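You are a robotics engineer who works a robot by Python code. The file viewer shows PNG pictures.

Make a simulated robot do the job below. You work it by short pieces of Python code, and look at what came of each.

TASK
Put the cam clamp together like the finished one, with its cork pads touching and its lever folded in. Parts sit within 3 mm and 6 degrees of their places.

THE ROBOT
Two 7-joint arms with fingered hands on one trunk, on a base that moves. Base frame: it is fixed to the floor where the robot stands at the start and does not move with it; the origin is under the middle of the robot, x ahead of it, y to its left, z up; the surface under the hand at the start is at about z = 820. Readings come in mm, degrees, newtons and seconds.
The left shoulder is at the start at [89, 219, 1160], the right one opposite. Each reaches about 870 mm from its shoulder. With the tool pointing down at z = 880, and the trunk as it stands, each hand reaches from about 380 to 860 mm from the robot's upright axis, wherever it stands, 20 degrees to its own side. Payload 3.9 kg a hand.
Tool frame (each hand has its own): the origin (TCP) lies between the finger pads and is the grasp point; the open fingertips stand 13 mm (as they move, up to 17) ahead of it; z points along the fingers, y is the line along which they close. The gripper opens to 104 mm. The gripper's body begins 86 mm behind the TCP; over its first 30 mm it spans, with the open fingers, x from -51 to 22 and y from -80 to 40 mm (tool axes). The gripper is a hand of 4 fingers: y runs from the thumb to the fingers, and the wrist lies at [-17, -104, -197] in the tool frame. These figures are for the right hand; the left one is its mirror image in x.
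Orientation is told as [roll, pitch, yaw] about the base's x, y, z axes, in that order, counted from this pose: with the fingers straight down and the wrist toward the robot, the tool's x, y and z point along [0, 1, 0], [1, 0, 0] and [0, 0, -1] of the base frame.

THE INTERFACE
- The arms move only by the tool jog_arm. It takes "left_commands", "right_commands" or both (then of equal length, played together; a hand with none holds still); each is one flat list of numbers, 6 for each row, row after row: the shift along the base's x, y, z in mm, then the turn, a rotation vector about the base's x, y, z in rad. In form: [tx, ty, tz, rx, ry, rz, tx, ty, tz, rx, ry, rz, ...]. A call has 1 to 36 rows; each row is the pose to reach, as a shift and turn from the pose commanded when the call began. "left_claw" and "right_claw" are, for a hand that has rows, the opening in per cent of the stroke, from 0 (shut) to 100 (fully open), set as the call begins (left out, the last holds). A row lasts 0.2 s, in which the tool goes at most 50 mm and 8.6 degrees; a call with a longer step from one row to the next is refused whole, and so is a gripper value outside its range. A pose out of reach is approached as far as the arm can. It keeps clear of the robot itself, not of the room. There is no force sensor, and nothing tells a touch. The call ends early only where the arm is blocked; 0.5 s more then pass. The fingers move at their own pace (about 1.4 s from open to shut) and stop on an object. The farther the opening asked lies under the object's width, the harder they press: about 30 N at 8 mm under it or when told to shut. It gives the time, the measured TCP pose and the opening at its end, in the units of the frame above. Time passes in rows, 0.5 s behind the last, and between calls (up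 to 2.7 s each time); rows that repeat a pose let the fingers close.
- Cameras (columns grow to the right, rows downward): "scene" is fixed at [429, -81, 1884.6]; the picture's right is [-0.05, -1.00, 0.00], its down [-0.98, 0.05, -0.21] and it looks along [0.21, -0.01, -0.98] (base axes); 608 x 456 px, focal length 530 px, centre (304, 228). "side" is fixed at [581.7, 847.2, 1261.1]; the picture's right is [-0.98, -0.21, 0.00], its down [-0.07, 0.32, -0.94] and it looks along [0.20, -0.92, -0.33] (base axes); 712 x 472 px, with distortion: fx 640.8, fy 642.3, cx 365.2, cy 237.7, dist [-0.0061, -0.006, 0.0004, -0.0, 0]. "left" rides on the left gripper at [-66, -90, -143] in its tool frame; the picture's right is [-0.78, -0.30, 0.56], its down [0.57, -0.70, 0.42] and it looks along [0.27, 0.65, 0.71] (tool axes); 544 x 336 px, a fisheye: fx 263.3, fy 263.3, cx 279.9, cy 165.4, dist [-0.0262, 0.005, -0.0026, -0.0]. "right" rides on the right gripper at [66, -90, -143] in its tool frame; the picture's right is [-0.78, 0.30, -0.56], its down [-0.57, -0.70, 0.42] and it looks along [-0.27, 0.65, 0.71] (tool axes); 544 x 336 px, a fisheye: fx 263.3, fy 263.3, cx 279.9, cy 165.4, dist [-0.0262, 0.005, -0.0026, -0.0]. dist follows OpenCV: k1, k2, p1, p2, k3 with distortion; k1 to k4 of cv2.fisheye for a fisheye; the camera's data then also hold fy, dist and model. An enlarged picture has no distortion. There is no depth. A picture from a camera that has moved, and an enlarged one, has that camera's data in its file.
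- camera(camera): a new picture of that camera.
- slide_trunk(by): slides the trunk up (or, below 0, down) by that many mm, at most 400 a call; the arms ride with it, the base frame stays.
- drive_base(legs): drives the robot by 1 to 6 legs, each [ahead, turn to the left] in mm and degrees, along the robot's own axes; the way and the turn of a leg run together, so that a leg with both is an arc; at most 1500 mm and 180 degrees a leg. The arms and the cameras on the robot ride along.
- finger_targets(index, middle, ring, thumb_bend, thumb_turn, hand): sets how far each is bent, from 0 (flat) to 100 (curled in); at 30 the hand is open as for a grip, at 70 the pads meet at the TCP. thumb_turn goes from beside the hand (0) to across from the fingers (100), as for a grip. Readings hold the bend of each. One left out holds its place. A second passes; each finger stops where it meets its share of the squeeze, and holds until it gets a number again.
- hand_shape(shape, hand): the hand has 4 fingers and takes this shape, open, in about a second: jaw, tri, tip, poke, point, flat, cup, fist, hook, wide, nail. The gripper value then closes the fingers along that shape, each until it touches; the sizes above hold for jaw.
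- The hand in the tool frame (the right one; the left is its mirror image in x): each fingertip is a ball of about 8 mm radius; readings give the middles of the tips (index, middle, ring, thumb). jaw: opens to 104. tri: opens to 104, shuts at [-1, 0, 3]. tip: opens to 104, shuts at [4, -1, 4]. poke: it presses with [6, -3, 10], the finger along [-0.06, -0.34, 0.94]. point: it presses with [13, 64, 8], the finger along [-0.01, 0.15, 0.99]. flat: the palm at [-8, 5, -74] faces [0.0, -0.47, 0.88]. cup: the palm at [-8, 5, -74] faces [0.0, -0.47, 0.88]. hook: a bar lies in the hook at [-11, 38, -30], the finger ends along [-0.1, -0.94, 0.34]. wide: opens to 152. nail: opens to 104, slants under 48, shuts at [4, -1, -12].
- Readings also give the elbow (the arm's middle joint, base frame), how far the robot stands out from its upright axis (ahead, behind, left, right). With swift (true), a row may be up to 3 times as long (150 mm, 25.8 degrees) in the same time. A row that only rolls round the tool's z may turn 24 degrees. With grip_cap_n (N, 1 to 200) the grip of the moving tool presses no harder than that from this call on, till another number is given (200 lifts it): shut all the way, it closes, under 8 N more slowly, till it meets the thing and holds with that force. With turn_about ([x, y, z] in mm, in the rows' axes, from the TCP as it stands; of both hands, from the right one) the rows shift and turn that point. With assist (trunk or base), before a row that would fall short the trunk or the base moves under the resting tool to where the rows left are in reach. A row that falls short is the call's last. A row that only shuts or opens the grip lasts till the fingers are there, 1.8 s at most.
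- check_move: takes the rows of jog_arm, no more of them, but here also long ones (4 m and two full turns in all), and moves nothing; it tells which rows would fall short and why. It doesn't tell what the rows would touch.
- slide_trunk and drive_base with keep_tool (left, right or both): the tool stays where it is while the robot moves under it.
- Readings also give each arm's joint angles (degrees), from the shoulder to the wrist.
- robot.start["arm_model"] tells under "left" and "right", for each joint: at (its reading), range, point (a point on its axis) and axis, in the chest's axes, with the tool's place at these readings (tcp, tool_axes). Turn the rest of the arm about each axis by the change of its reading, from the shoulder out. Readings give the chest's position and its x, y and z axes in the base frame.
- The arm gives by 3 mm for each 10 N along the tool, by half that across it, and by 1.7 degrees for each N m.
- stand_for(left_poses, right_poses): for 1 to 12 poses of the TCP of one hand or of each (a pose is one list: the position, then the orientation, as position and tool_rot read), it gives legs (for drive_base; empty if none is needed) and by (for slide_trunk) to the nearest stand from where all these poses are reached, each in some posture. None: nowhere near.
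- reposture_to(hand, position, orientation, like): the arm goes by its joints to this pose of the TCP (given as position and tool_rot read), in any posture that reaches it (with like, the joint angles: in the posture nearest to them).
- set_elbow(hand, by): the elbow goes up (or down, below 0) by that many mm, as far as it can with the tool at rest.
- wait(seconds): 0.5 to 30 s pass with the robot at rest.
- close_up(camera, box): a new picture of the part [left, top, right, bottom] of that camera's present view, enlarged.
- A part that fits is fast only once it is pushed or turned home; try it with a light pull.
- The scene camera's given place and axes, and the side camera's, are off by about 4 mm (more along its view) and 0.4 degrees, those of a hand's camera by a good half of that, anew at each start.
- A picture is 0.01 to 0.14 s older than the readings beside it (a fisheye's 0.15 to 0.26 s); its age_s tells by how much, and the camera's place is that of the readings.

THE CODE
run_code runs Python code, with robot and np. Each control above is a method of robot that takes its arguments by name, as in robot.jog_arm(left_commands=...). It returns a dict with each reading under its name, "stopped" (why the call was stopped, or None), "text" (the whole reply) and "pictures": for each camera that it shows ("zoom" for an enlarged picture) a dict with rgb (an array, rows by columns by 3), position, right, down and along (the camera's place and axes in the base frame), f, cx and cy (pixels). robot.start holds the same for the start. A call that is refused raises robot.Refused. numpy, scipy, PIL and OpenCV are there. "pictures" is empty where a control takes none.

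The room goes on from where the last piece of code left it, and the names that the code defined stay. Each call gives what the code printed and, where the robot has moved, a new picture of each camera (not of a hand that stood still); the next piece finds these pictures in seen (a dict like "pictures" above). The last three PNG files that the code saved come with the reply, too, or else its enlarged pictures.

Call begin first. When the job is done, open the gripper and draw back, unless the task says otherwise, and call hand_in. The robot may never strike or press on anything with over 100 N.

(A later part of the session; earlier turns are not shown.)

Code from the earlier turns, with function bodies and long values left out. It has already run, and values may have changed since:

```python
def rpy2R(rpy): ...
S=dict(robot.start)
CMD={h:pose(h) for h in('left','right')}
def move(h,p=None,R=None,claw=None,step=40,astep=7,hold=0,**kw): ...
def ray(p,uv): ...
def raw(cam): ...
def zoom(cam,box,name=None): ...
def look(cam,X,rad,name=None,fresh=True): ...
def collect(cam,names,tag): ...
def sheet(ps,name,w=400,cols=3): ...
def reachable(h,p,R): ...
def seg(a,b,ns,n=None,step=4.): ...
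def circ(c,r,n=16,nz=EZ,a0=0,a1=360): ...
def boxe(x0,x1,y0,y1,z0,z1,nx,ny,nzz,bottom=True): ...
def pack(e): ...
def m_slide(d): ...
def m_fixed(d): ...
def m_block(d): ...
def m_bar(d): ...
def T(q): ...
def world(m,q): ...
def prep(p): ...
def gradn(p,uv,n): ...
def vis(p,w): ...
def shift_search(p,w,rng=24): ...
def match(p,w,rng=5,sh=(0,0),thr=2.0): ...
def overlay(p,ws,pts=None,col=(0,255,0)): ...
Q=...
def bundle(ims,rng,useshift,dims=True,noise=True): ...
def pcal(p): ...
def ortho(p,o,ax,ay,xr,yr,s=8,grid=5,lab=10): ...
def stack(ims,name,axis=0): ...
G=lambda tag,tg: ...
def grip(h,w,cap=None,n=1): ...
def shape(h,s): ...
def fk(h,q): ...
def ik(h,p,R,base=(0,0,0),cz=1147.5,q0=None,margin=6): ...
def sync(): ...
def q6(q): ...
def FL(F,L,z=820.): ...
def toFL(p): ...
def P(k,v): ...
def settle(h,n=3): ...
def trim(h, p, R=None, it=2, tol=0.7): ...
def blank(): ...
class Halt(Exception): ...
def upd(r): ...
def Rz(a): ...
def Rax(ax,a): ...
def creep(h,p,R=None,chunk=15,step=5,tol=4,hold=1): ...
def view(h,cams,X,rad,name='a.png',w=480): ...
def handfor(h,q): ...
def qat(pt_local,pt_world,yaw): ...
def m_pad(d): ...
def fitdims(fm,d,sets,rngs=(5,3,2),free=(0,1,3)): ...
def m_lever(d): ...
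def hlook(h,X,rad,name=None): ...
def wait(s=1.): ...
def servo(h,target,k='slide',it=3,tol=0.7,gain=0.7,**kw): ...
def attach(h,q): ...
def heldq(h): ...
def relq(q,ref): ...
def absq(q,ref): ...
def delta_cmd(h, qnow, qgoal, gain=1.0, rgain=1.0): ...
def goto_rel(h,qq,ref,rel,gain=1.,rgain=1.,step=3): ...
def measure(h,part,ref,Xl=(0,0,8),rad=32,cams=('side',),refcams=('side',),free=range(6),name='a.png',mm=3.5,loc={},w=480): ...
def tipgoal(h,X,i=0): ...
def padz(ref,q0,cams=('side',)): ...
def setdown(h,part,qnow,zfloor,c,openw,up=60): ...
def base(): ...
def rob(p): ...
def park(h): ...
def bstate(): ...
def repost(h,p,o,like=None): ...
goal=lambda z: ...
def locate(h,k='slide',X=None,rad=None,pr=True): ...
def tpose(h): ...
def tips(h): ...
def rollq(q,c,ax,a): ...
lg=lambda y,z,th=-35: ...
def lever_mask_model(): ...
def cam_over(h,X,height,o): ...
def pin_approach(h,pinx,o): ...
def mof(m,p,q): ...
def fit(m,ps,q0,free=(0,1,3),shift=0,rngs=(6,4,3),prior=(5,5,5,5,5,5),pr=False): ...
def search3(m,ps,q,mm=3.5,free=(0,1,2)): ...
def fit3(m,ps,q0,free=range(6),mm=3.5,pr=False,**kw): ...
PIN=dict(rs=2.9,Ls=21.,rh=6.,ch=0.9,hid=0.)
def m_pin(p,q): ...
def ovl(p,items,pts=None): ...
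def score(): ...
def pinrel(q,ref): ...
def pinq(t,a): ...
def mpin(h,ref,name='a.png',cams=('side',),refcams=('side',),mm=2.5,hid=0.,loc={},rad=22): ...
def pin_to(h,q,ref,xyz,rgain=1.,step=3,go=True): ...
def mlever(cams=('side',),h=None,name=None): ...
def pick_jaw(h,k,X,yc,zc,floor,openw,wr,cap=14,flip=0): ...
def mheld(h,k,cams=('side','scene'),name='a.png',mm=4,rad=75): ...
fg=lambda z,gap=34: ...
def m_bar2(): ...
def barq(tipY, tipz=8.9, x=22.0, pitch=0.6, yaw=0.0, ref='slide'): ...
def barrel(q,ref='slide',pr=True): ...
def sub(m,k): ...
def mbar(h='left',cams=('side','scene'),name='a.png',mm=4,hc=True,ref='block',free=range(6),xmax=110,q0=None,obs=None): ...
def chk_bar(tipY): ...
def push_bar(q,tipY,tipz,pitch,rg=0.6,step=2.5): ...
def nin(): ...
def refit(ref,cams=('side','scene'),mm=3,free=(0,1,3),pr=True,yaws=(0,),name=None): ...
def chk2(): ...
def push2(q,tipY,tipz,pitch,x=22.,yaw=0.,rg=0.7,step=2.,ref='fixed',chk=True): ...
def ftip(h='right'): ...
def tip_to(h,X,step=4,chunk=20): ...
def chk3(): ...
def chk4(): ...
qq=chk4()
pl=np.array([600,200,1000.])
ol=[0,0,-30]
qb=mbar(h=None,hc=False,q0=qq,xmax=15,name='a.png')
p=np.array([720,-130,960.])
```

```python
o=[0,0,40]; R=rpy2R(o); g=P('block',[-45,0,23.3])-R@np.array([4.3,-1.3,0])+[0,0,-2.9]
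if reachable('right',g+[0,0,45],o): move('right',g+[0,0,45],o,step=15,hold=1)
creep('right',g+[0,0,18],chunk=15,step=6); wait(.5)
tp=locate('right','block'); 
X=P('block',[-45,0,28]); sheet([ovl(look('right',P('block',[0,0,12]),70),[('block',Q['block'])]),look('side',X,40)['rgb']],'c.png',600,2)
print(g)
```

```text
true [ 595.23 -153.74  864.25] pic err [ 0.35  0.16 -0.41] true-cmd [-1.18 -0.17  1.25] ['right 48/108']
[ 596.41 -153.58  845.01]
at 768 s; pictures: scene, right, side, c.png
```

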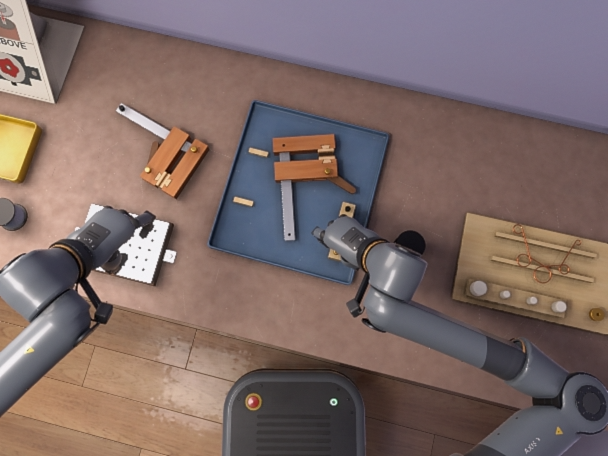

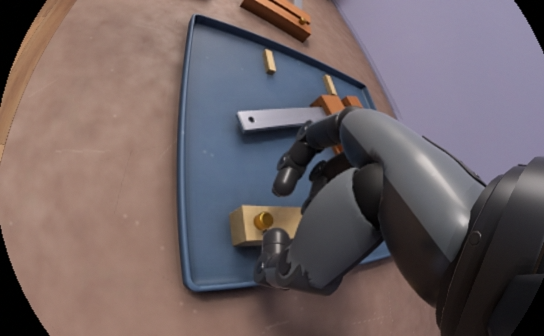

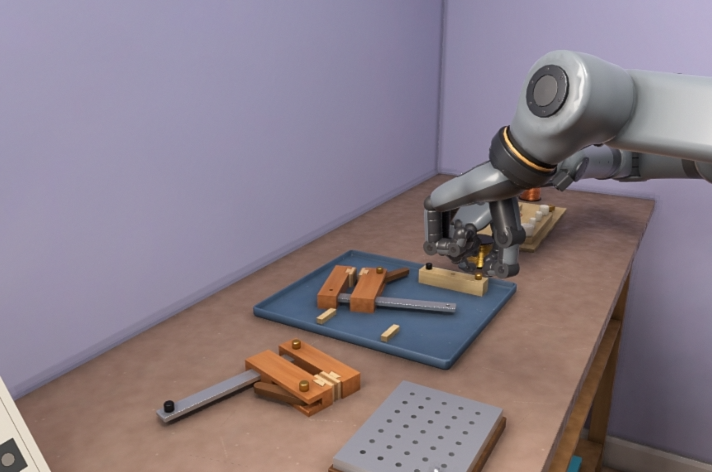

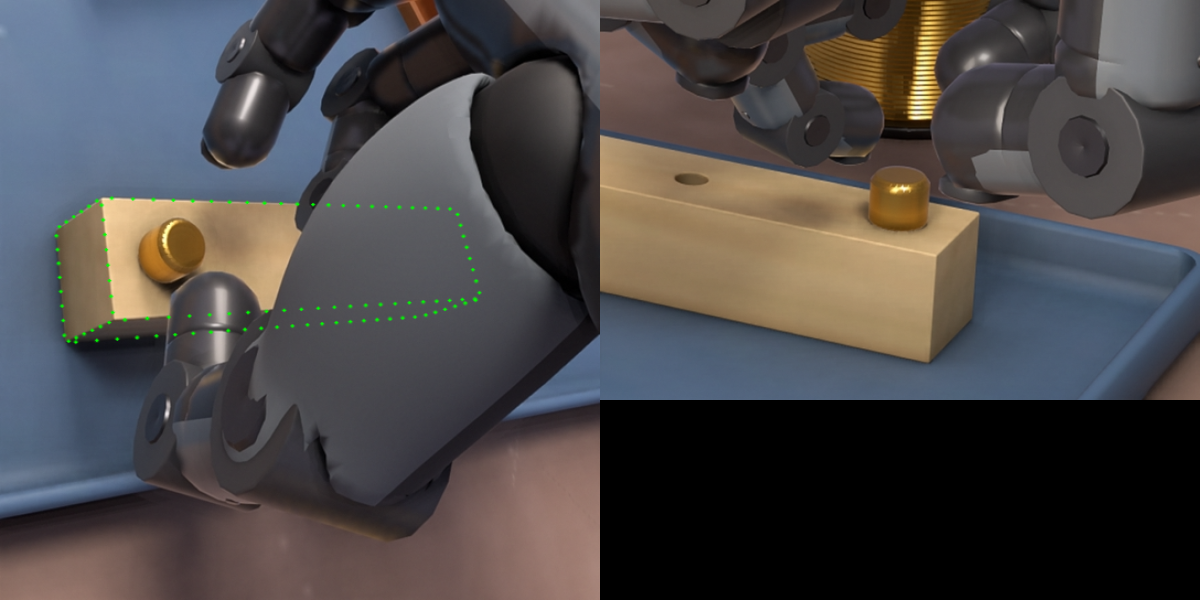

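```python
pl=np.array([560,270,1130.]); ol=[0,0,-10]
if reachable('left',pl,ol): move('left',pl,ol,step=25,astep=5,hold=1)
h='right'
creep(h,CMD[h][0]+(g-tp)+[0,0,3],chunk=8,step=3); wait(.5); tp=locate(h,'block')
move(h,CMD[h][0]+(g-tp),step=1.5,hold=1); wait(.5); tp=locate(h,'block'); print('err',tp-g,S[h+'_fingertips'][0],S[h+'_fingertips'][3])
grip(h,0,cap=5,n=3); wait(.6); print(S['right_grip_width'],S[h+'_fingertips'][0],S[h+'_fingertips'][3])
X=P('block',[-45,0,28]); sheet([hlook('right',X,25)['rgb'],look('side',X,30)['rgb']],'c.png',600,2)
```

```text
true [ 596.03 -153.1   848.83] pic err [ 1.43 -1.15 -2.17] true-cmd [-1.56  0.31  2.07] ['right 41/108']
true [ 596.25 -154.27  845.31] pic err [-0.14  0.3  -0.86] true-cmd [-1.72 -0.39  2.37] ['right 49/108']
err [-0.16 -0.7   0.3 ] [8.9, 18.9, -11.9] [0.7, -21.1, -13.1]
8.1 [8.5, 8.6, -12.2] [1.4, -15.1, -13.8]
at 776 s; pictures: scene, right, left, side, c.png
```

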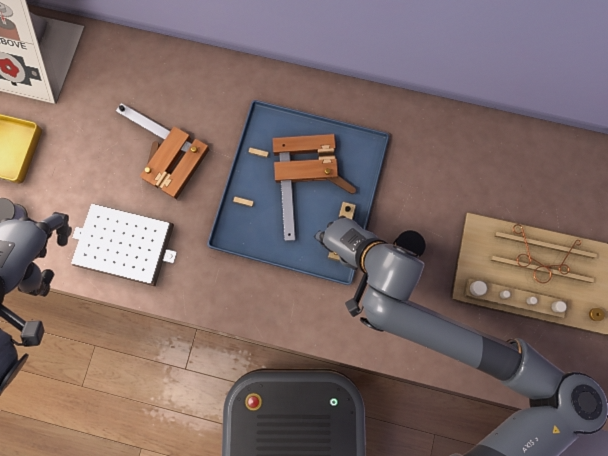

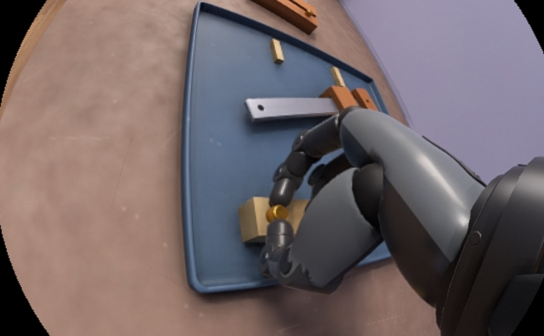

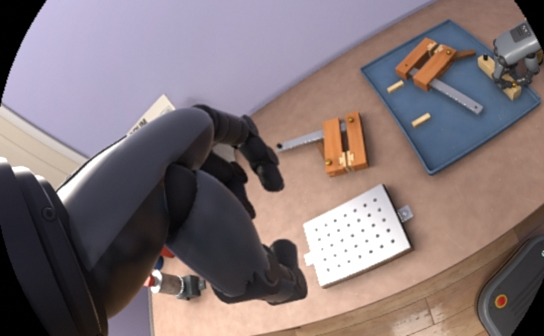

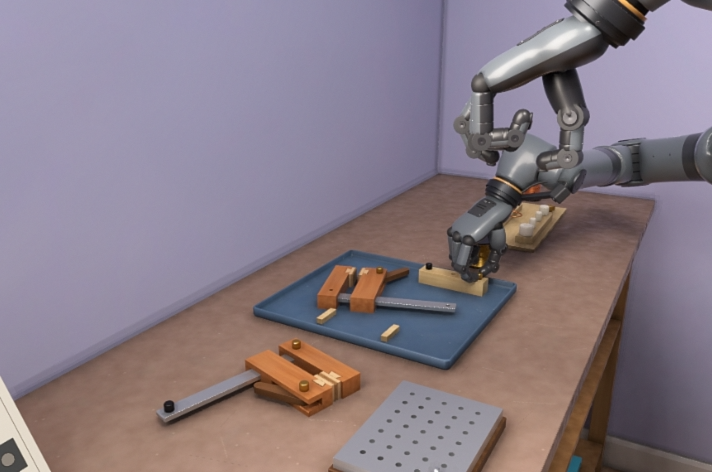

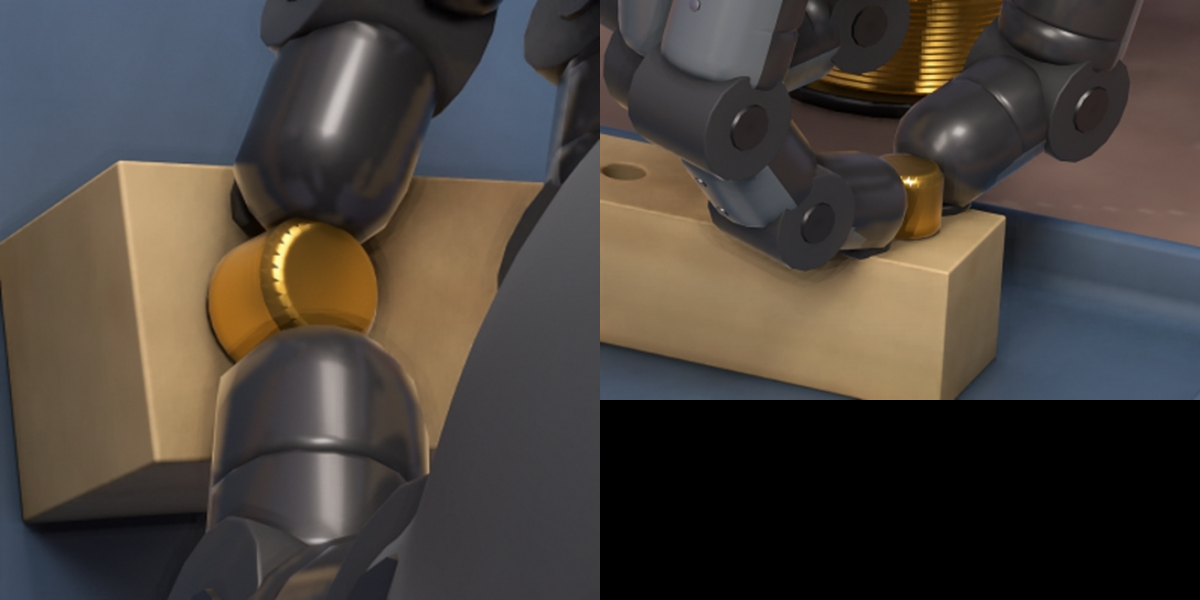

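```python
move(h,CMD[h][0]+[0,0,6],step=1.5); move(h,CMD[h][0]+[0,0,24],step=3,hold=1); wait(.6)
print(S['right_grip_width'],S[h+'_fingertips'][0],S[h+'_fingertips'][3])
refit('block',cams=('side',)); locate(h,'block')
q0=np.r_[P('block',[-45,0,23.3-20.4+30]),0,0,0]; PIN['hid']=0; X=P(q0,[0,0,14])
ps=[hlook(h,X,24),look('side',X,24)]
qp=fit3(m_pin,ps,q0,free=(0,1,2,4,5),mm=3); attach(h,qp); print(qp,qp-q0,fit3.stat)
sheet([ovl(p,[('pin',qp)]) for p in ps],'a.png',600,2)
```

```text
7.6 [8.5, 8.6, -12.2] [1.4, -15.1, -13.8]
true [ 596.84 -152.92  874.44] pic err [ 0.93  0.25 -2.17] true-cmd [-1.12  0.96  1.5 ] ['right 50/108']
[ 592.08 -151.01  857.78    0.      0.04   -0.35] [-0.52  0.23  0.27  0.    0.04 -0.35] ['right 53/70', 'side 42/70']
at 780 s; pictures: scene, right, side, a.png
```

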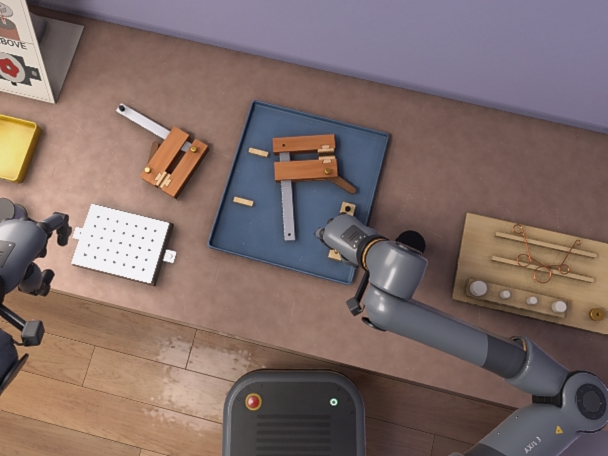

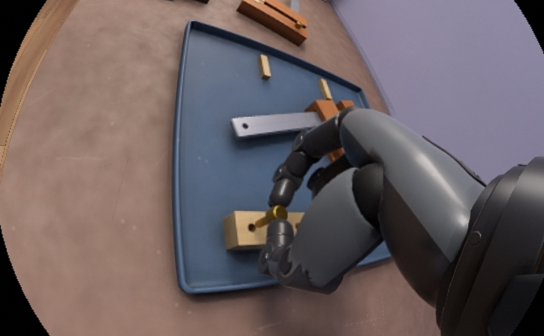

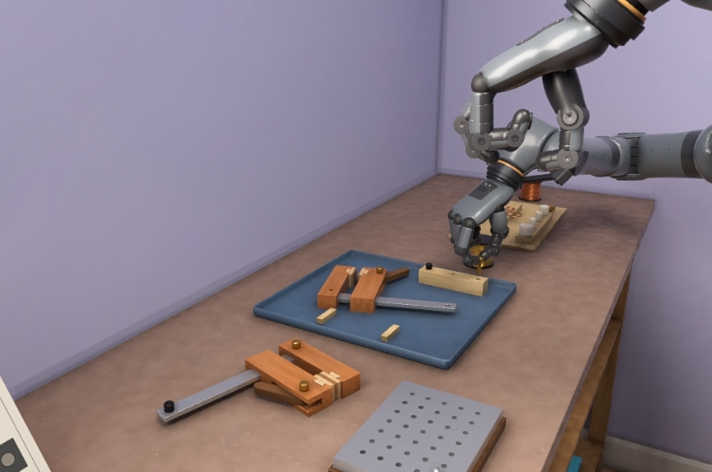

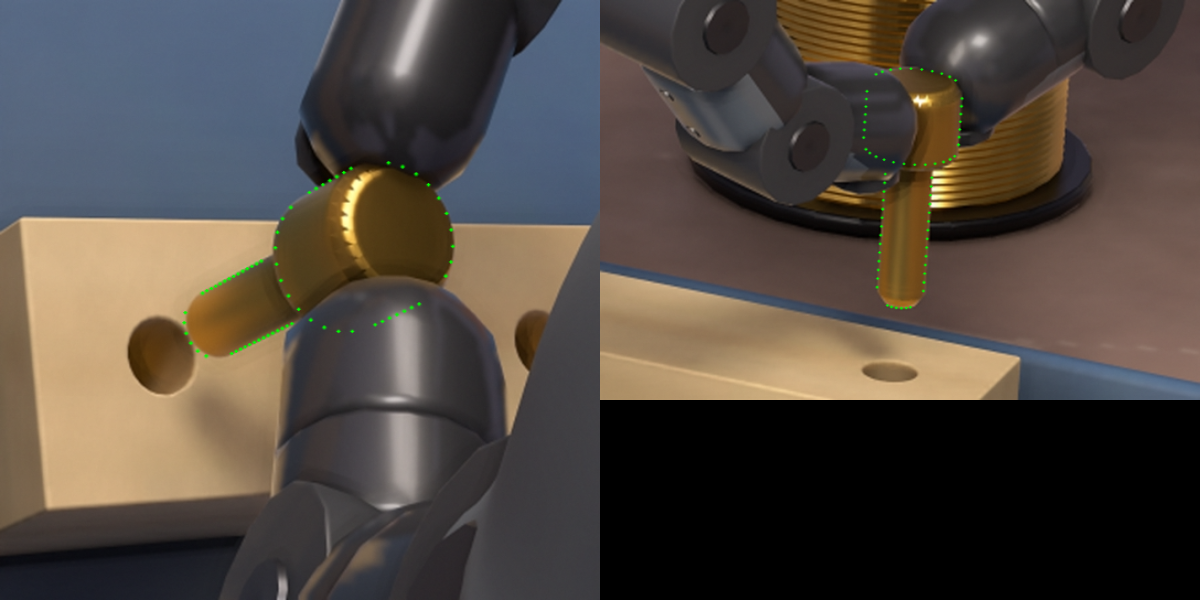

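```python
move(h,CMD[h][0]+[0,0,22],step=6)
FH=np.array([21.98,13.0,0])
p_,R_=pin_to(h,heldq(h),'fixed',FH+[0,0,23.8+30],go=False)
if reachable(h,p_,R_): move(h,p_,R_,step=12,astep=2,hold=1)
wait(.5); locate(h,'slide')
pin_to(h,heldq(h),'fixed',FH+[0,0,23.8+8],step=4)
qp=mpin(h,'fixed',loc={'k':'slide'}); print(S['right_joint angles'])
```

```text
true [826.89 -58.41 893.89] pic err [ 0.52 -0.45  0.52] true-cmd [0.5  1.06 0.56] ['right 75/92']
pin rel [22.63 12.17 33.14  2.23 -1.3 ] slip [-0.2  0.5  0.8  0.   2.2 -1.4] w 6.5 ['right 51/70', 'side 41/70']
[72.3, 28.5, -52.1, 68.9, 67.6, -64.0, 6.3]
at 788 s; pictures: scene, right, side, a.png
```

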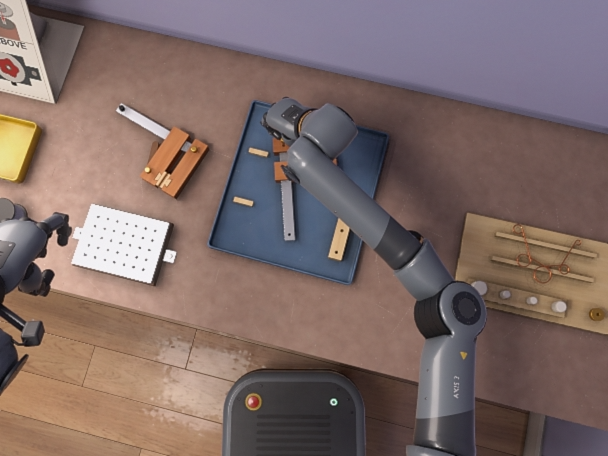

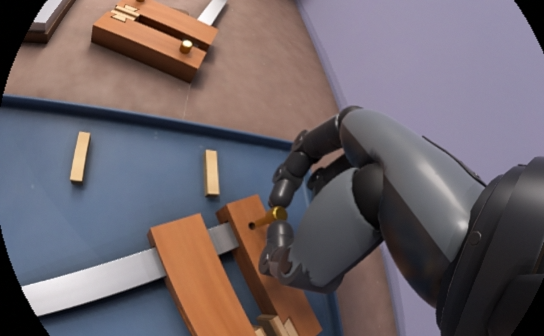

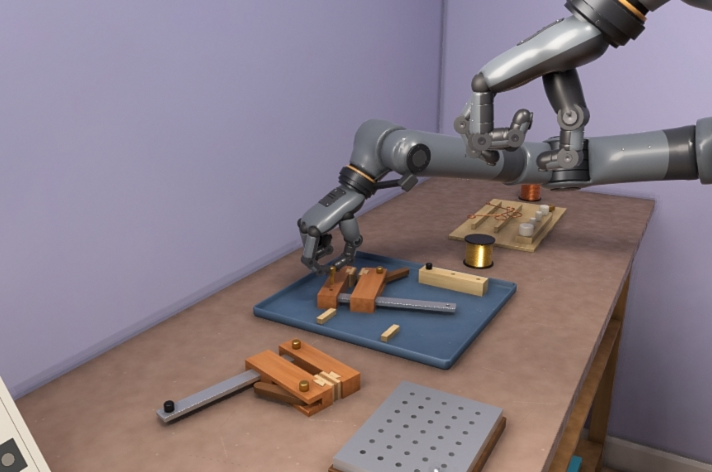

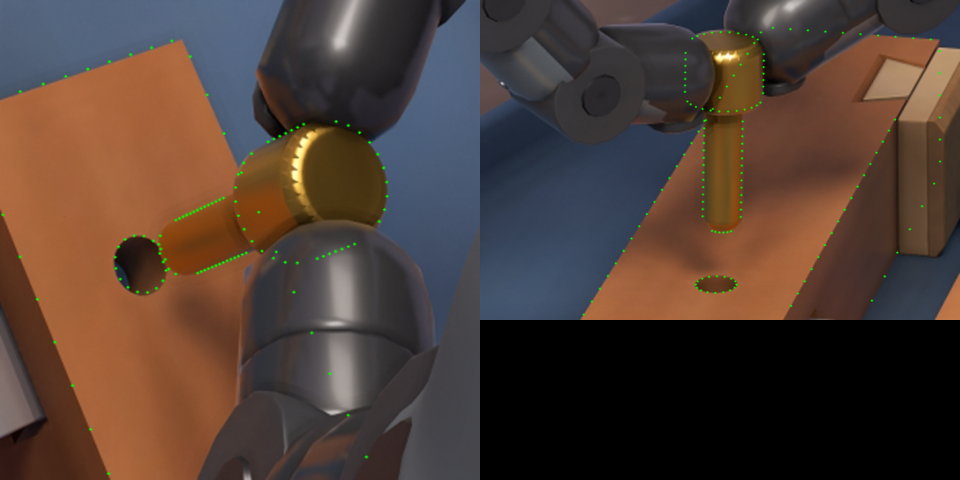

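```python
pin_to(h,qp,'fixed',FH+[0,0,23.8+2.5],rgain=0.7,step=2)
qp=mpin(h,'fixed',loc={'k':'slide'})
```

```text
pin rel [21.79 13.23 24.96  0.9  -0.42] slip [ 0.  -0.  -0.3  0.   0.1  0.3] w 7.0 ['right 48/70', 'side 41/70']
at 790 s; pictures: scene, right, side, a.png
```

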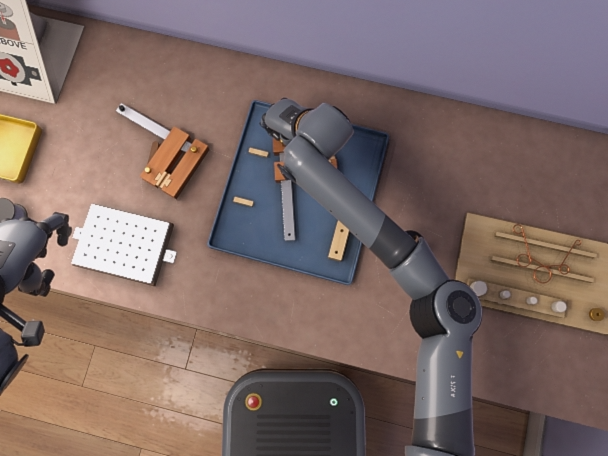

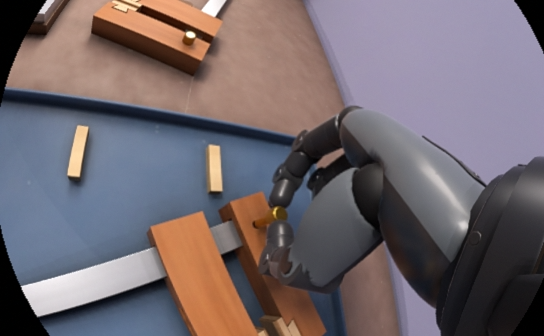

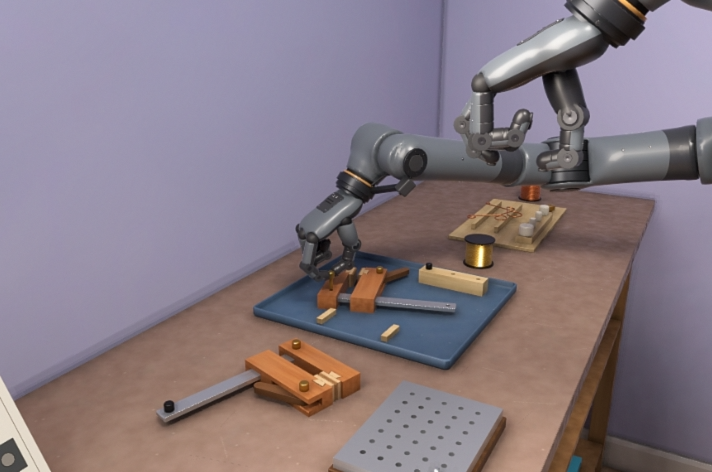

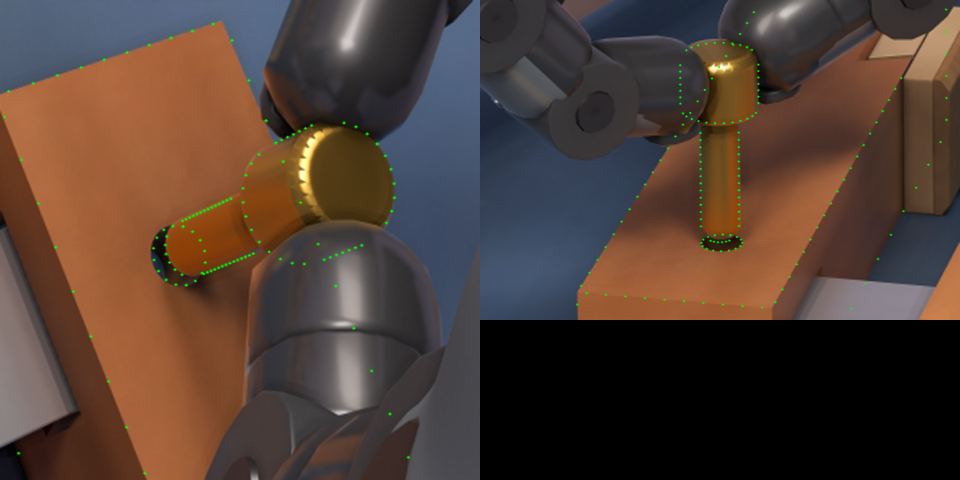

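```python
pin_to(h,qp,'fixed',FH+[0,0,23.8-5],rgain=0.5,step=1.5)
qp=mpin(h,'fixed',loc={'k':'slide'},hid=6); r=pinrel(qp,'fixed')
if r[2]<21 and np.abs(r[3:]).max()<4:
    pin_to(h,qp,'fixed',FH+[0,0,23.8-12],rgain=0.3,step=1.5)
    qp=mpin(h,'fixed',loc={'k':'slide'},hid=13,name='b.png')
```

```text
fixed moved [0.03 0.34 0.  ] yaw 0.08 ['side 82/119'] 
pin rel [21.93 12.92 19.36 -1.92  0.65] slip [-0.2 -0.5  0.4  0.  -2.4  0.5] w 7.6 ['right 39/64', 'side 32/64']
   fixed moved [-0.32 -0.12  0.  ] yaw 0.32 ['side 87/119'] 
pin rel [23.1  12.96 11.97 -2.87  0.32] slip [ 0.4 -0.8 -0.   0.  -1.5 -0.3] w 7.2 ['right 18/36', 'side 43/64']
at 794 s; pictures: scene, right, side, a.png, b.png
```

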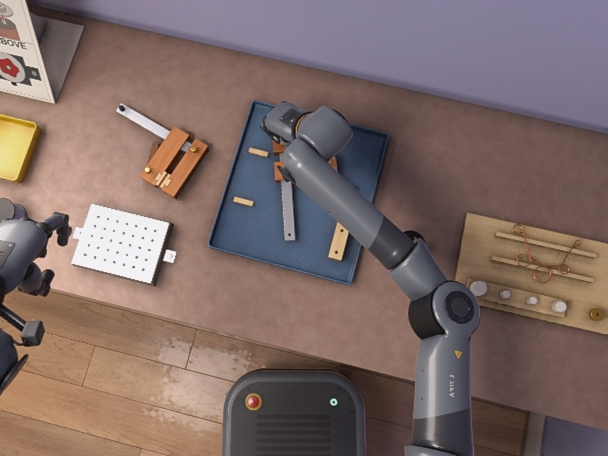

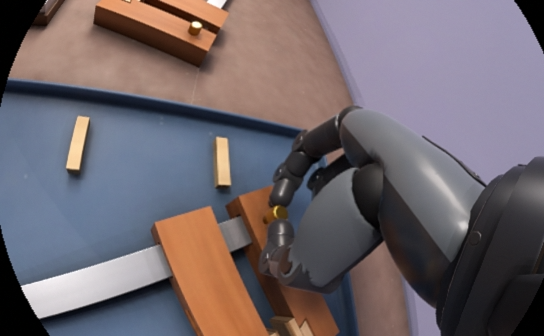

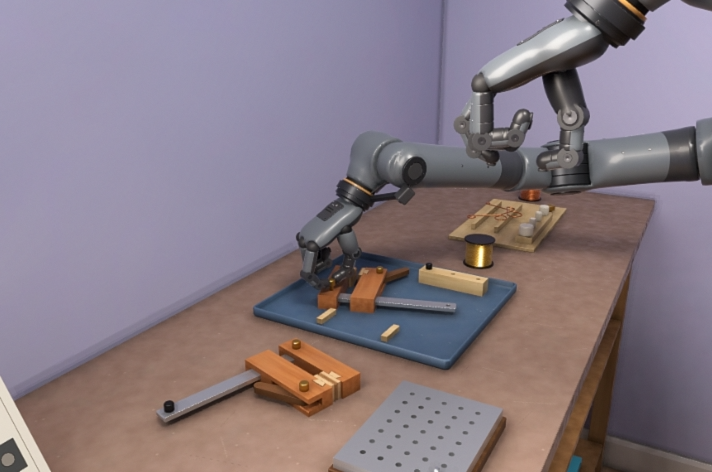

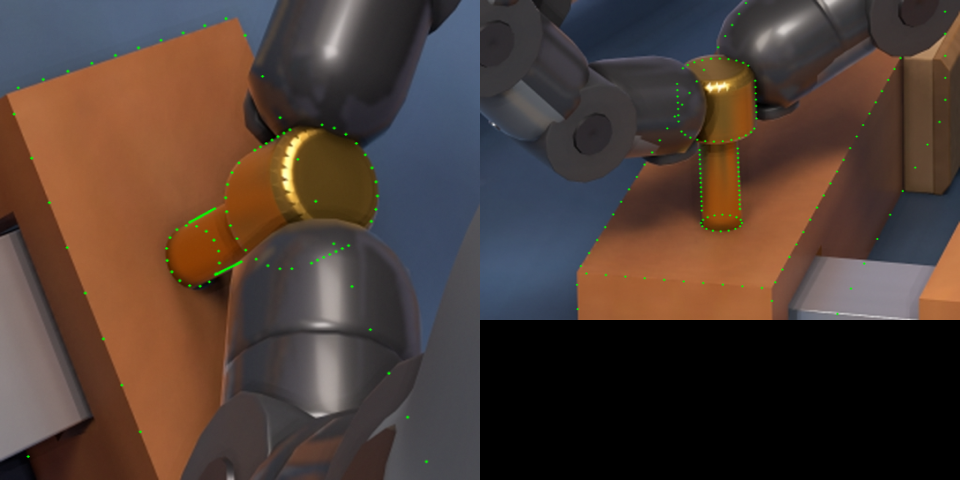

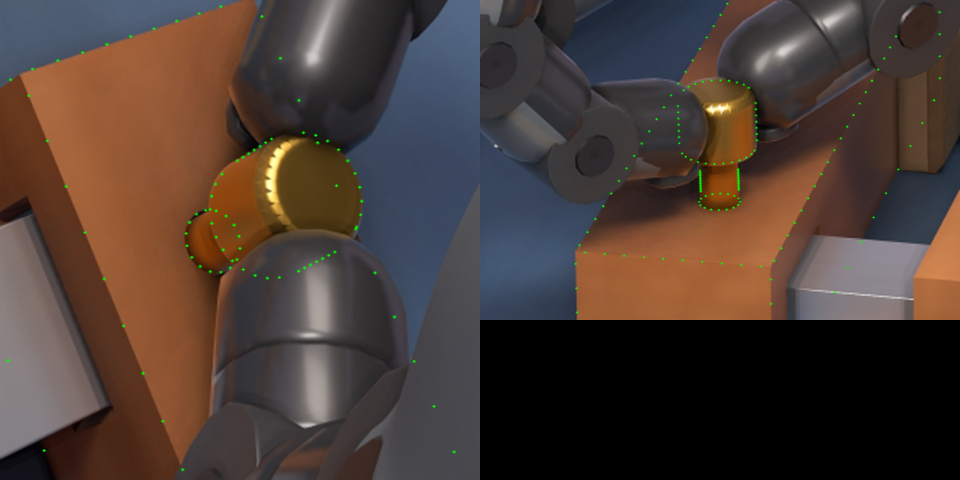

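```python
move(h,CMD[h][0]+[0,0,-6],step=1.5,hold=1)
qp=mpin(h,'fixed',loc={'k':'slide'},hid=18,name='b.png')
grip(h,24,cap=5,n=3); wait(.5)
move(h,CMD[h][0]+[0,0,15],step=3); move(h,CMD[h][0]+[0,0,30],step=8,hold=1); wait(.5)
refit('fixed',cams=('side',)); locate(h,'slide')
PIN['hid']=20; q0=np.r_[P('fixed',FH+[0,0,3.4]),0,0,0]; X=P(q0,[0,0,24])
ps=[hlook(h,X,20),look('side',X,20)]
qf=fit3(m_pin,ps,q0,free=(0,1,2),mm=3); print(pinrel(qf,'fixed'),fit3.stat)
sheet([ovl(p,[('pin',qf)]) for p in ps],'a.png',600,2)
```

```text
pin rel [22.92 13.18  6.58 -3.18  0.43] slip [-0.1 -0.1  0.1  0.  -0.3  0.1] w 7.2 ['right 17/36', 'side 18/36']
true [825.62 -58.62 891.35] pic err [0.2  0.24 0.79] true-cmd [-0.06  0.13  0.66] ['right 75/92']
[22.24 13.21  2.9   0.    0.  ] ['right 30/36', 'side 20/36']
at 801 s; pictures: scene, right, side, b.png, a.png
```

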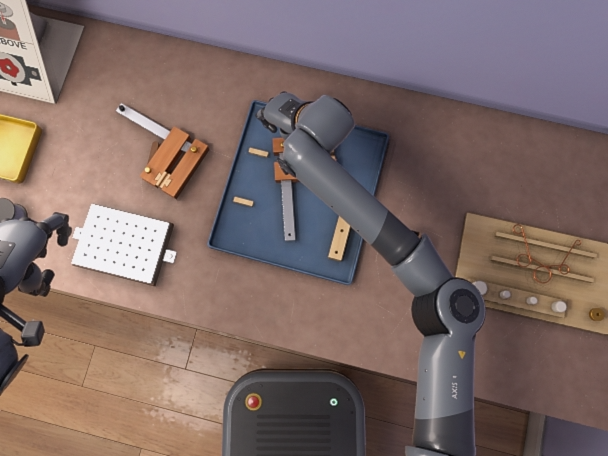

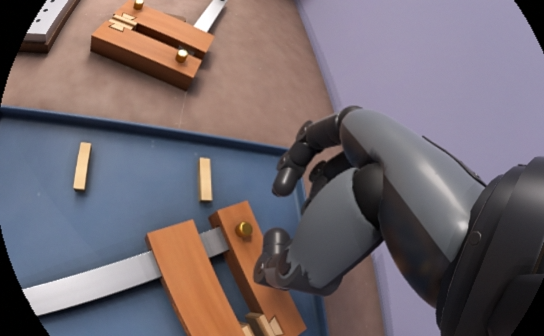

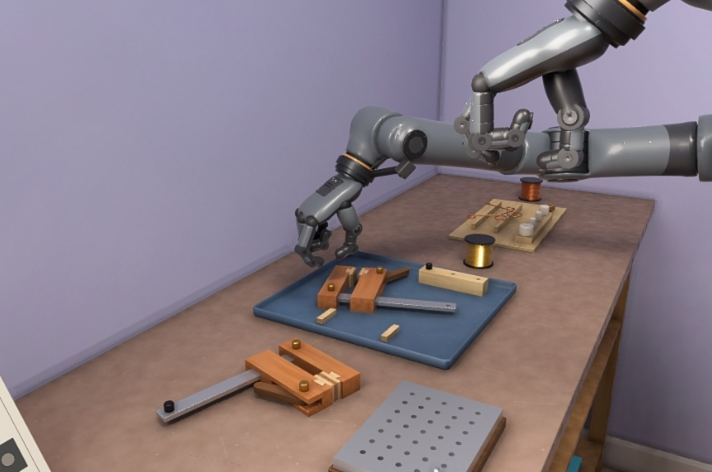

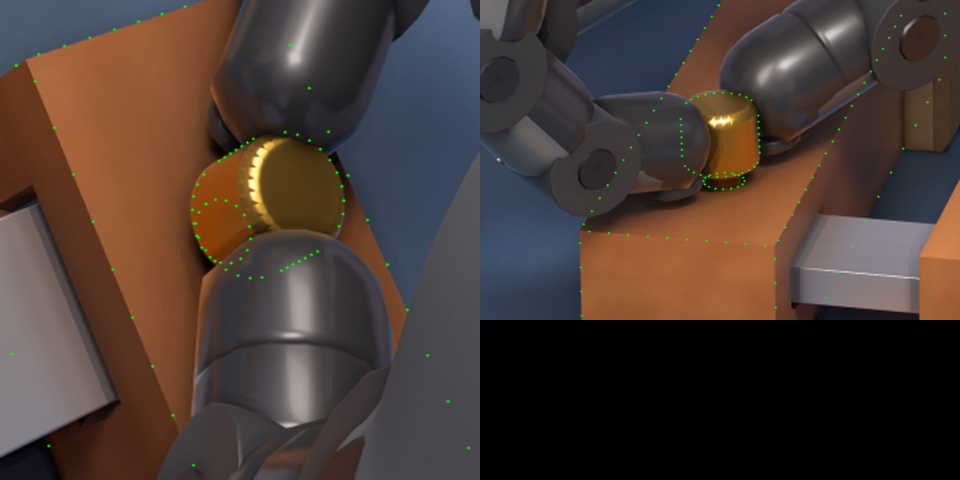

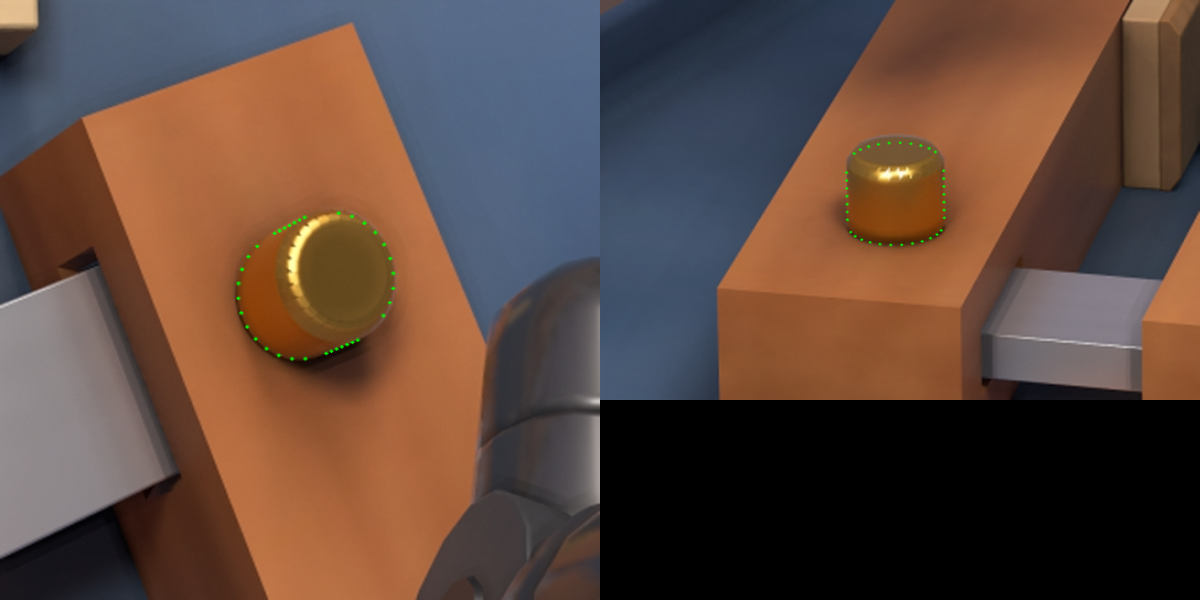

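```python
o=[0,0,57]; R=rpy2R(o); g=P('block',[45,0,23.3])-R@np.array([4.3,-1.3,0])+[0,0,-2.9]
move(h,CMD[h][0]+[0,0,20],step=10)
if reachable(h,g+[0,0,55],o): move(h,g+[0,0,55],o,step=15,astep=3,hold=1)
wait(.5); refit('block',cams=('side',)); print(S['right_fingertips'],S['right_grip_width'])
g=pin_approach(h,45,o)
X=P('block',[45,0,28]); sheet([hlook('right',X,30)['rgb'],look('side',X,40)['rgb']],'c.png',600,2)
```

```text
[[8.4, 19.1, -11.5], [-11.0, -3.4, -46.6], [-30.0, -6.5, -53.6], [1.2, -21.2, -12.5]] 24.2
true [ 682.35 -179.6   862.42] pic err [ 0.09  0.72 -0.54] true-cmd [-0.2   0.51 -0.59] ['right 84/94']
true [ 681.88 -179.93  848.64] pic err [ 1.13  0.74 -1.26] true-cmd [-0.88  0.68  0.05] ['right 84/94']
true [ 683.22 -180.04  845.26] pic err [-0.65  0.05 -1.34] true-cmd [-0.21  0.76  0.3 ] ['right 85/94']
err [0.67 0.07 0.25] [8.4, 19.1, -11.5] [1.2, -21.2, -12.5]
at 812 s; pictures: scene, right, side, c.png
```

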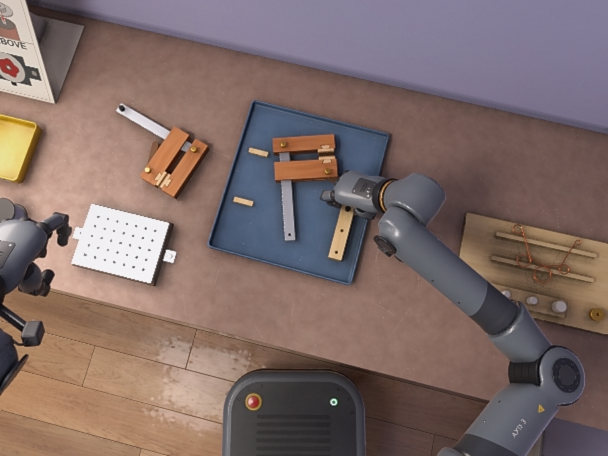

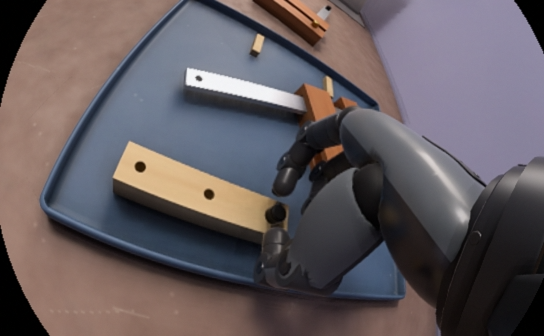

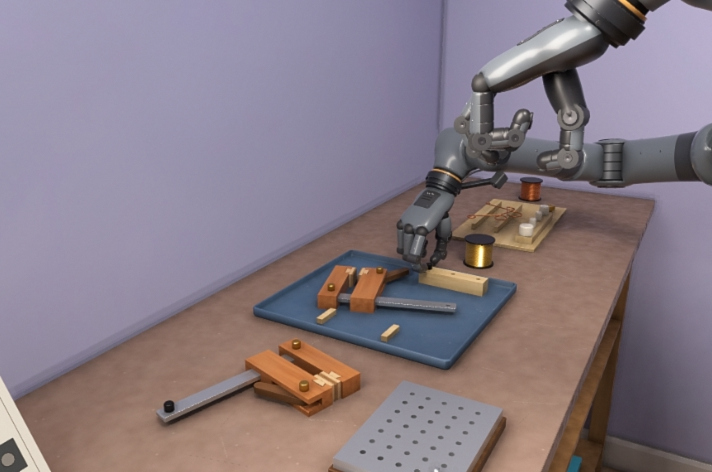

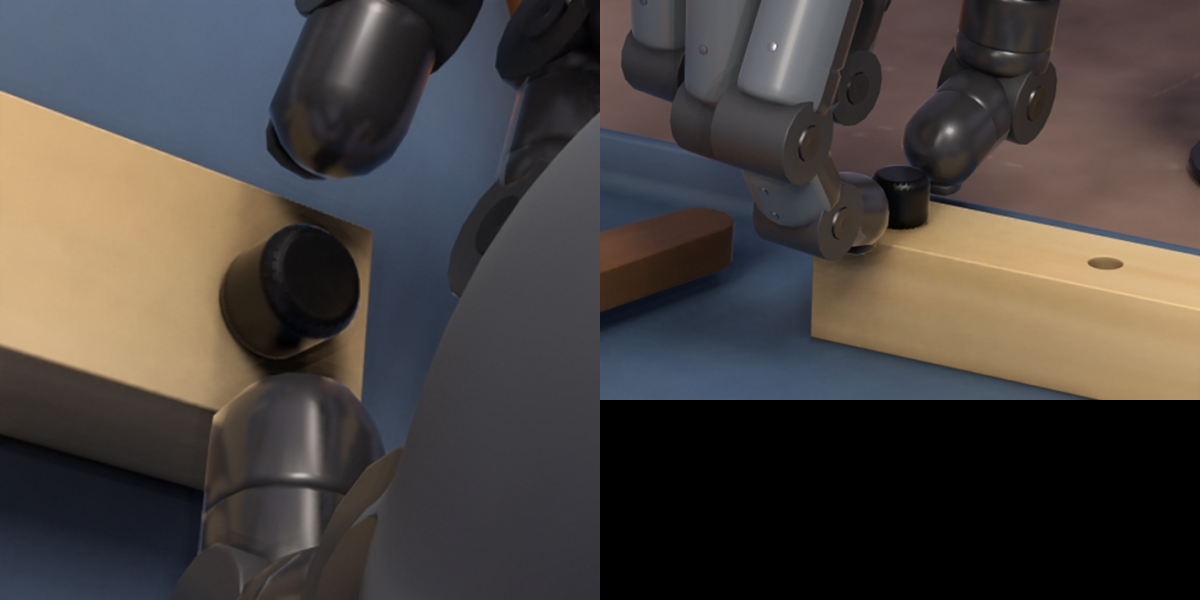

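```python
grip(h,0,cap=5,n=3); wait(.6); print(S['right_grip_width'],S[h+'_fingertips'][0],S[h+'_fingertips'][3])
move(h,CMD[h][0]+[0,0,6],step=1.5); move(h,CMD[h][0]+[0,0,24],step=3,hold=1); wait(.6)
print(S['right_grip_width'],S[h+'_fingertips'][0],S[h+'_fingertips'][3])
refit('block',cams=('side',)); locate(h,'block')
q0=np.r_[P('block',[45,0,23.3-20.4+30]),0,0,0]; PIN['hid']=0; X=P(q0,[0,0,17])
ps=[hlook(h,X,24),look('side',X,24)]
sheet([ovl(p,[('pin',q0)]) for p in ps],'a.png',600,2)
```

```text
6.5 [7.1, 8.5, -11.4] [0.7, -14.5, -14.8]
5.9 [7.1, 8.5, -11.4] [0.7, -14.5, -13.3]
true [ 682.81 -180.87  875.46] pic err [0.48 0.05 0.53] true-cmd [-0.62 -0.08  0.49] ['right 91/94']
at 818 s; pictures: scene, right, side, a.png
```

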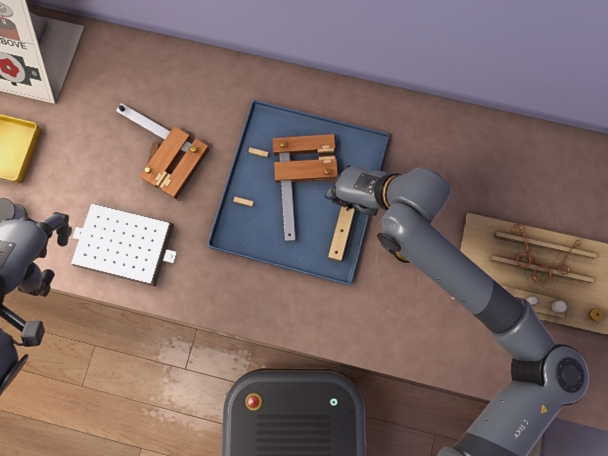

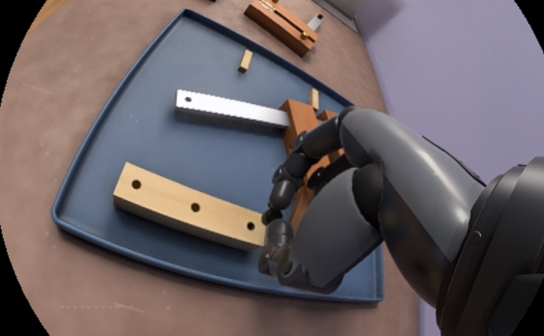

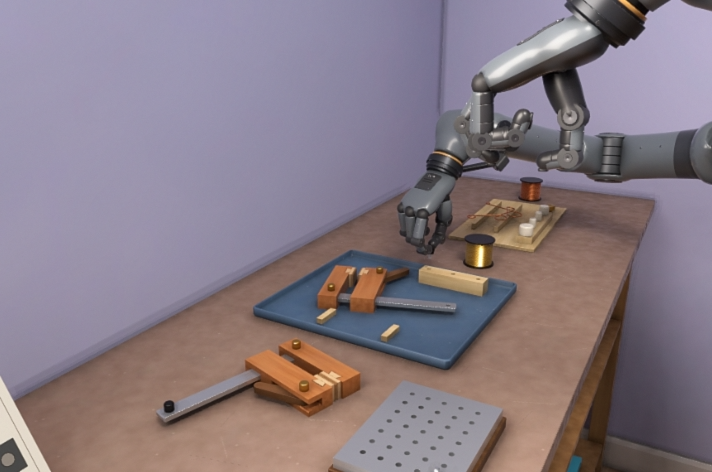

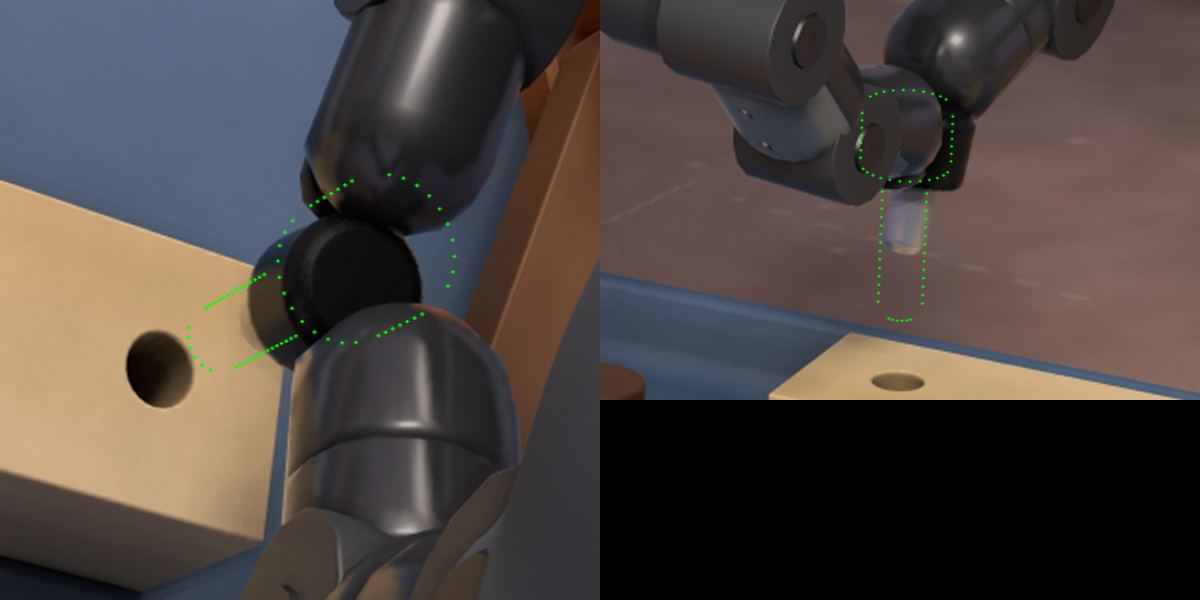

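```python
X=P(q0,[-2,0,19])
pa=hlook(h,X,16); pb=look('side',X,16); pc=hlook('left',X,25)
def gam(p,g=0.55): return (255*(p['rgb']/255.)**g).astype(np.uint8)
sheet([gam(pa),gam(pb)]+([gam(pc)] if pc is not None else []),'a.png',620,2)
print(S['right_grip_width'],S[h+'_fingertips'])
```

```text
5.9 [[7.1, 8.5, -11.4], [-11.5, -1.1, -56.3], [-30.0, -5.4, -63.1], [0.7, -14.5, -13.3]]
at 818 s; pictures: a.png
```

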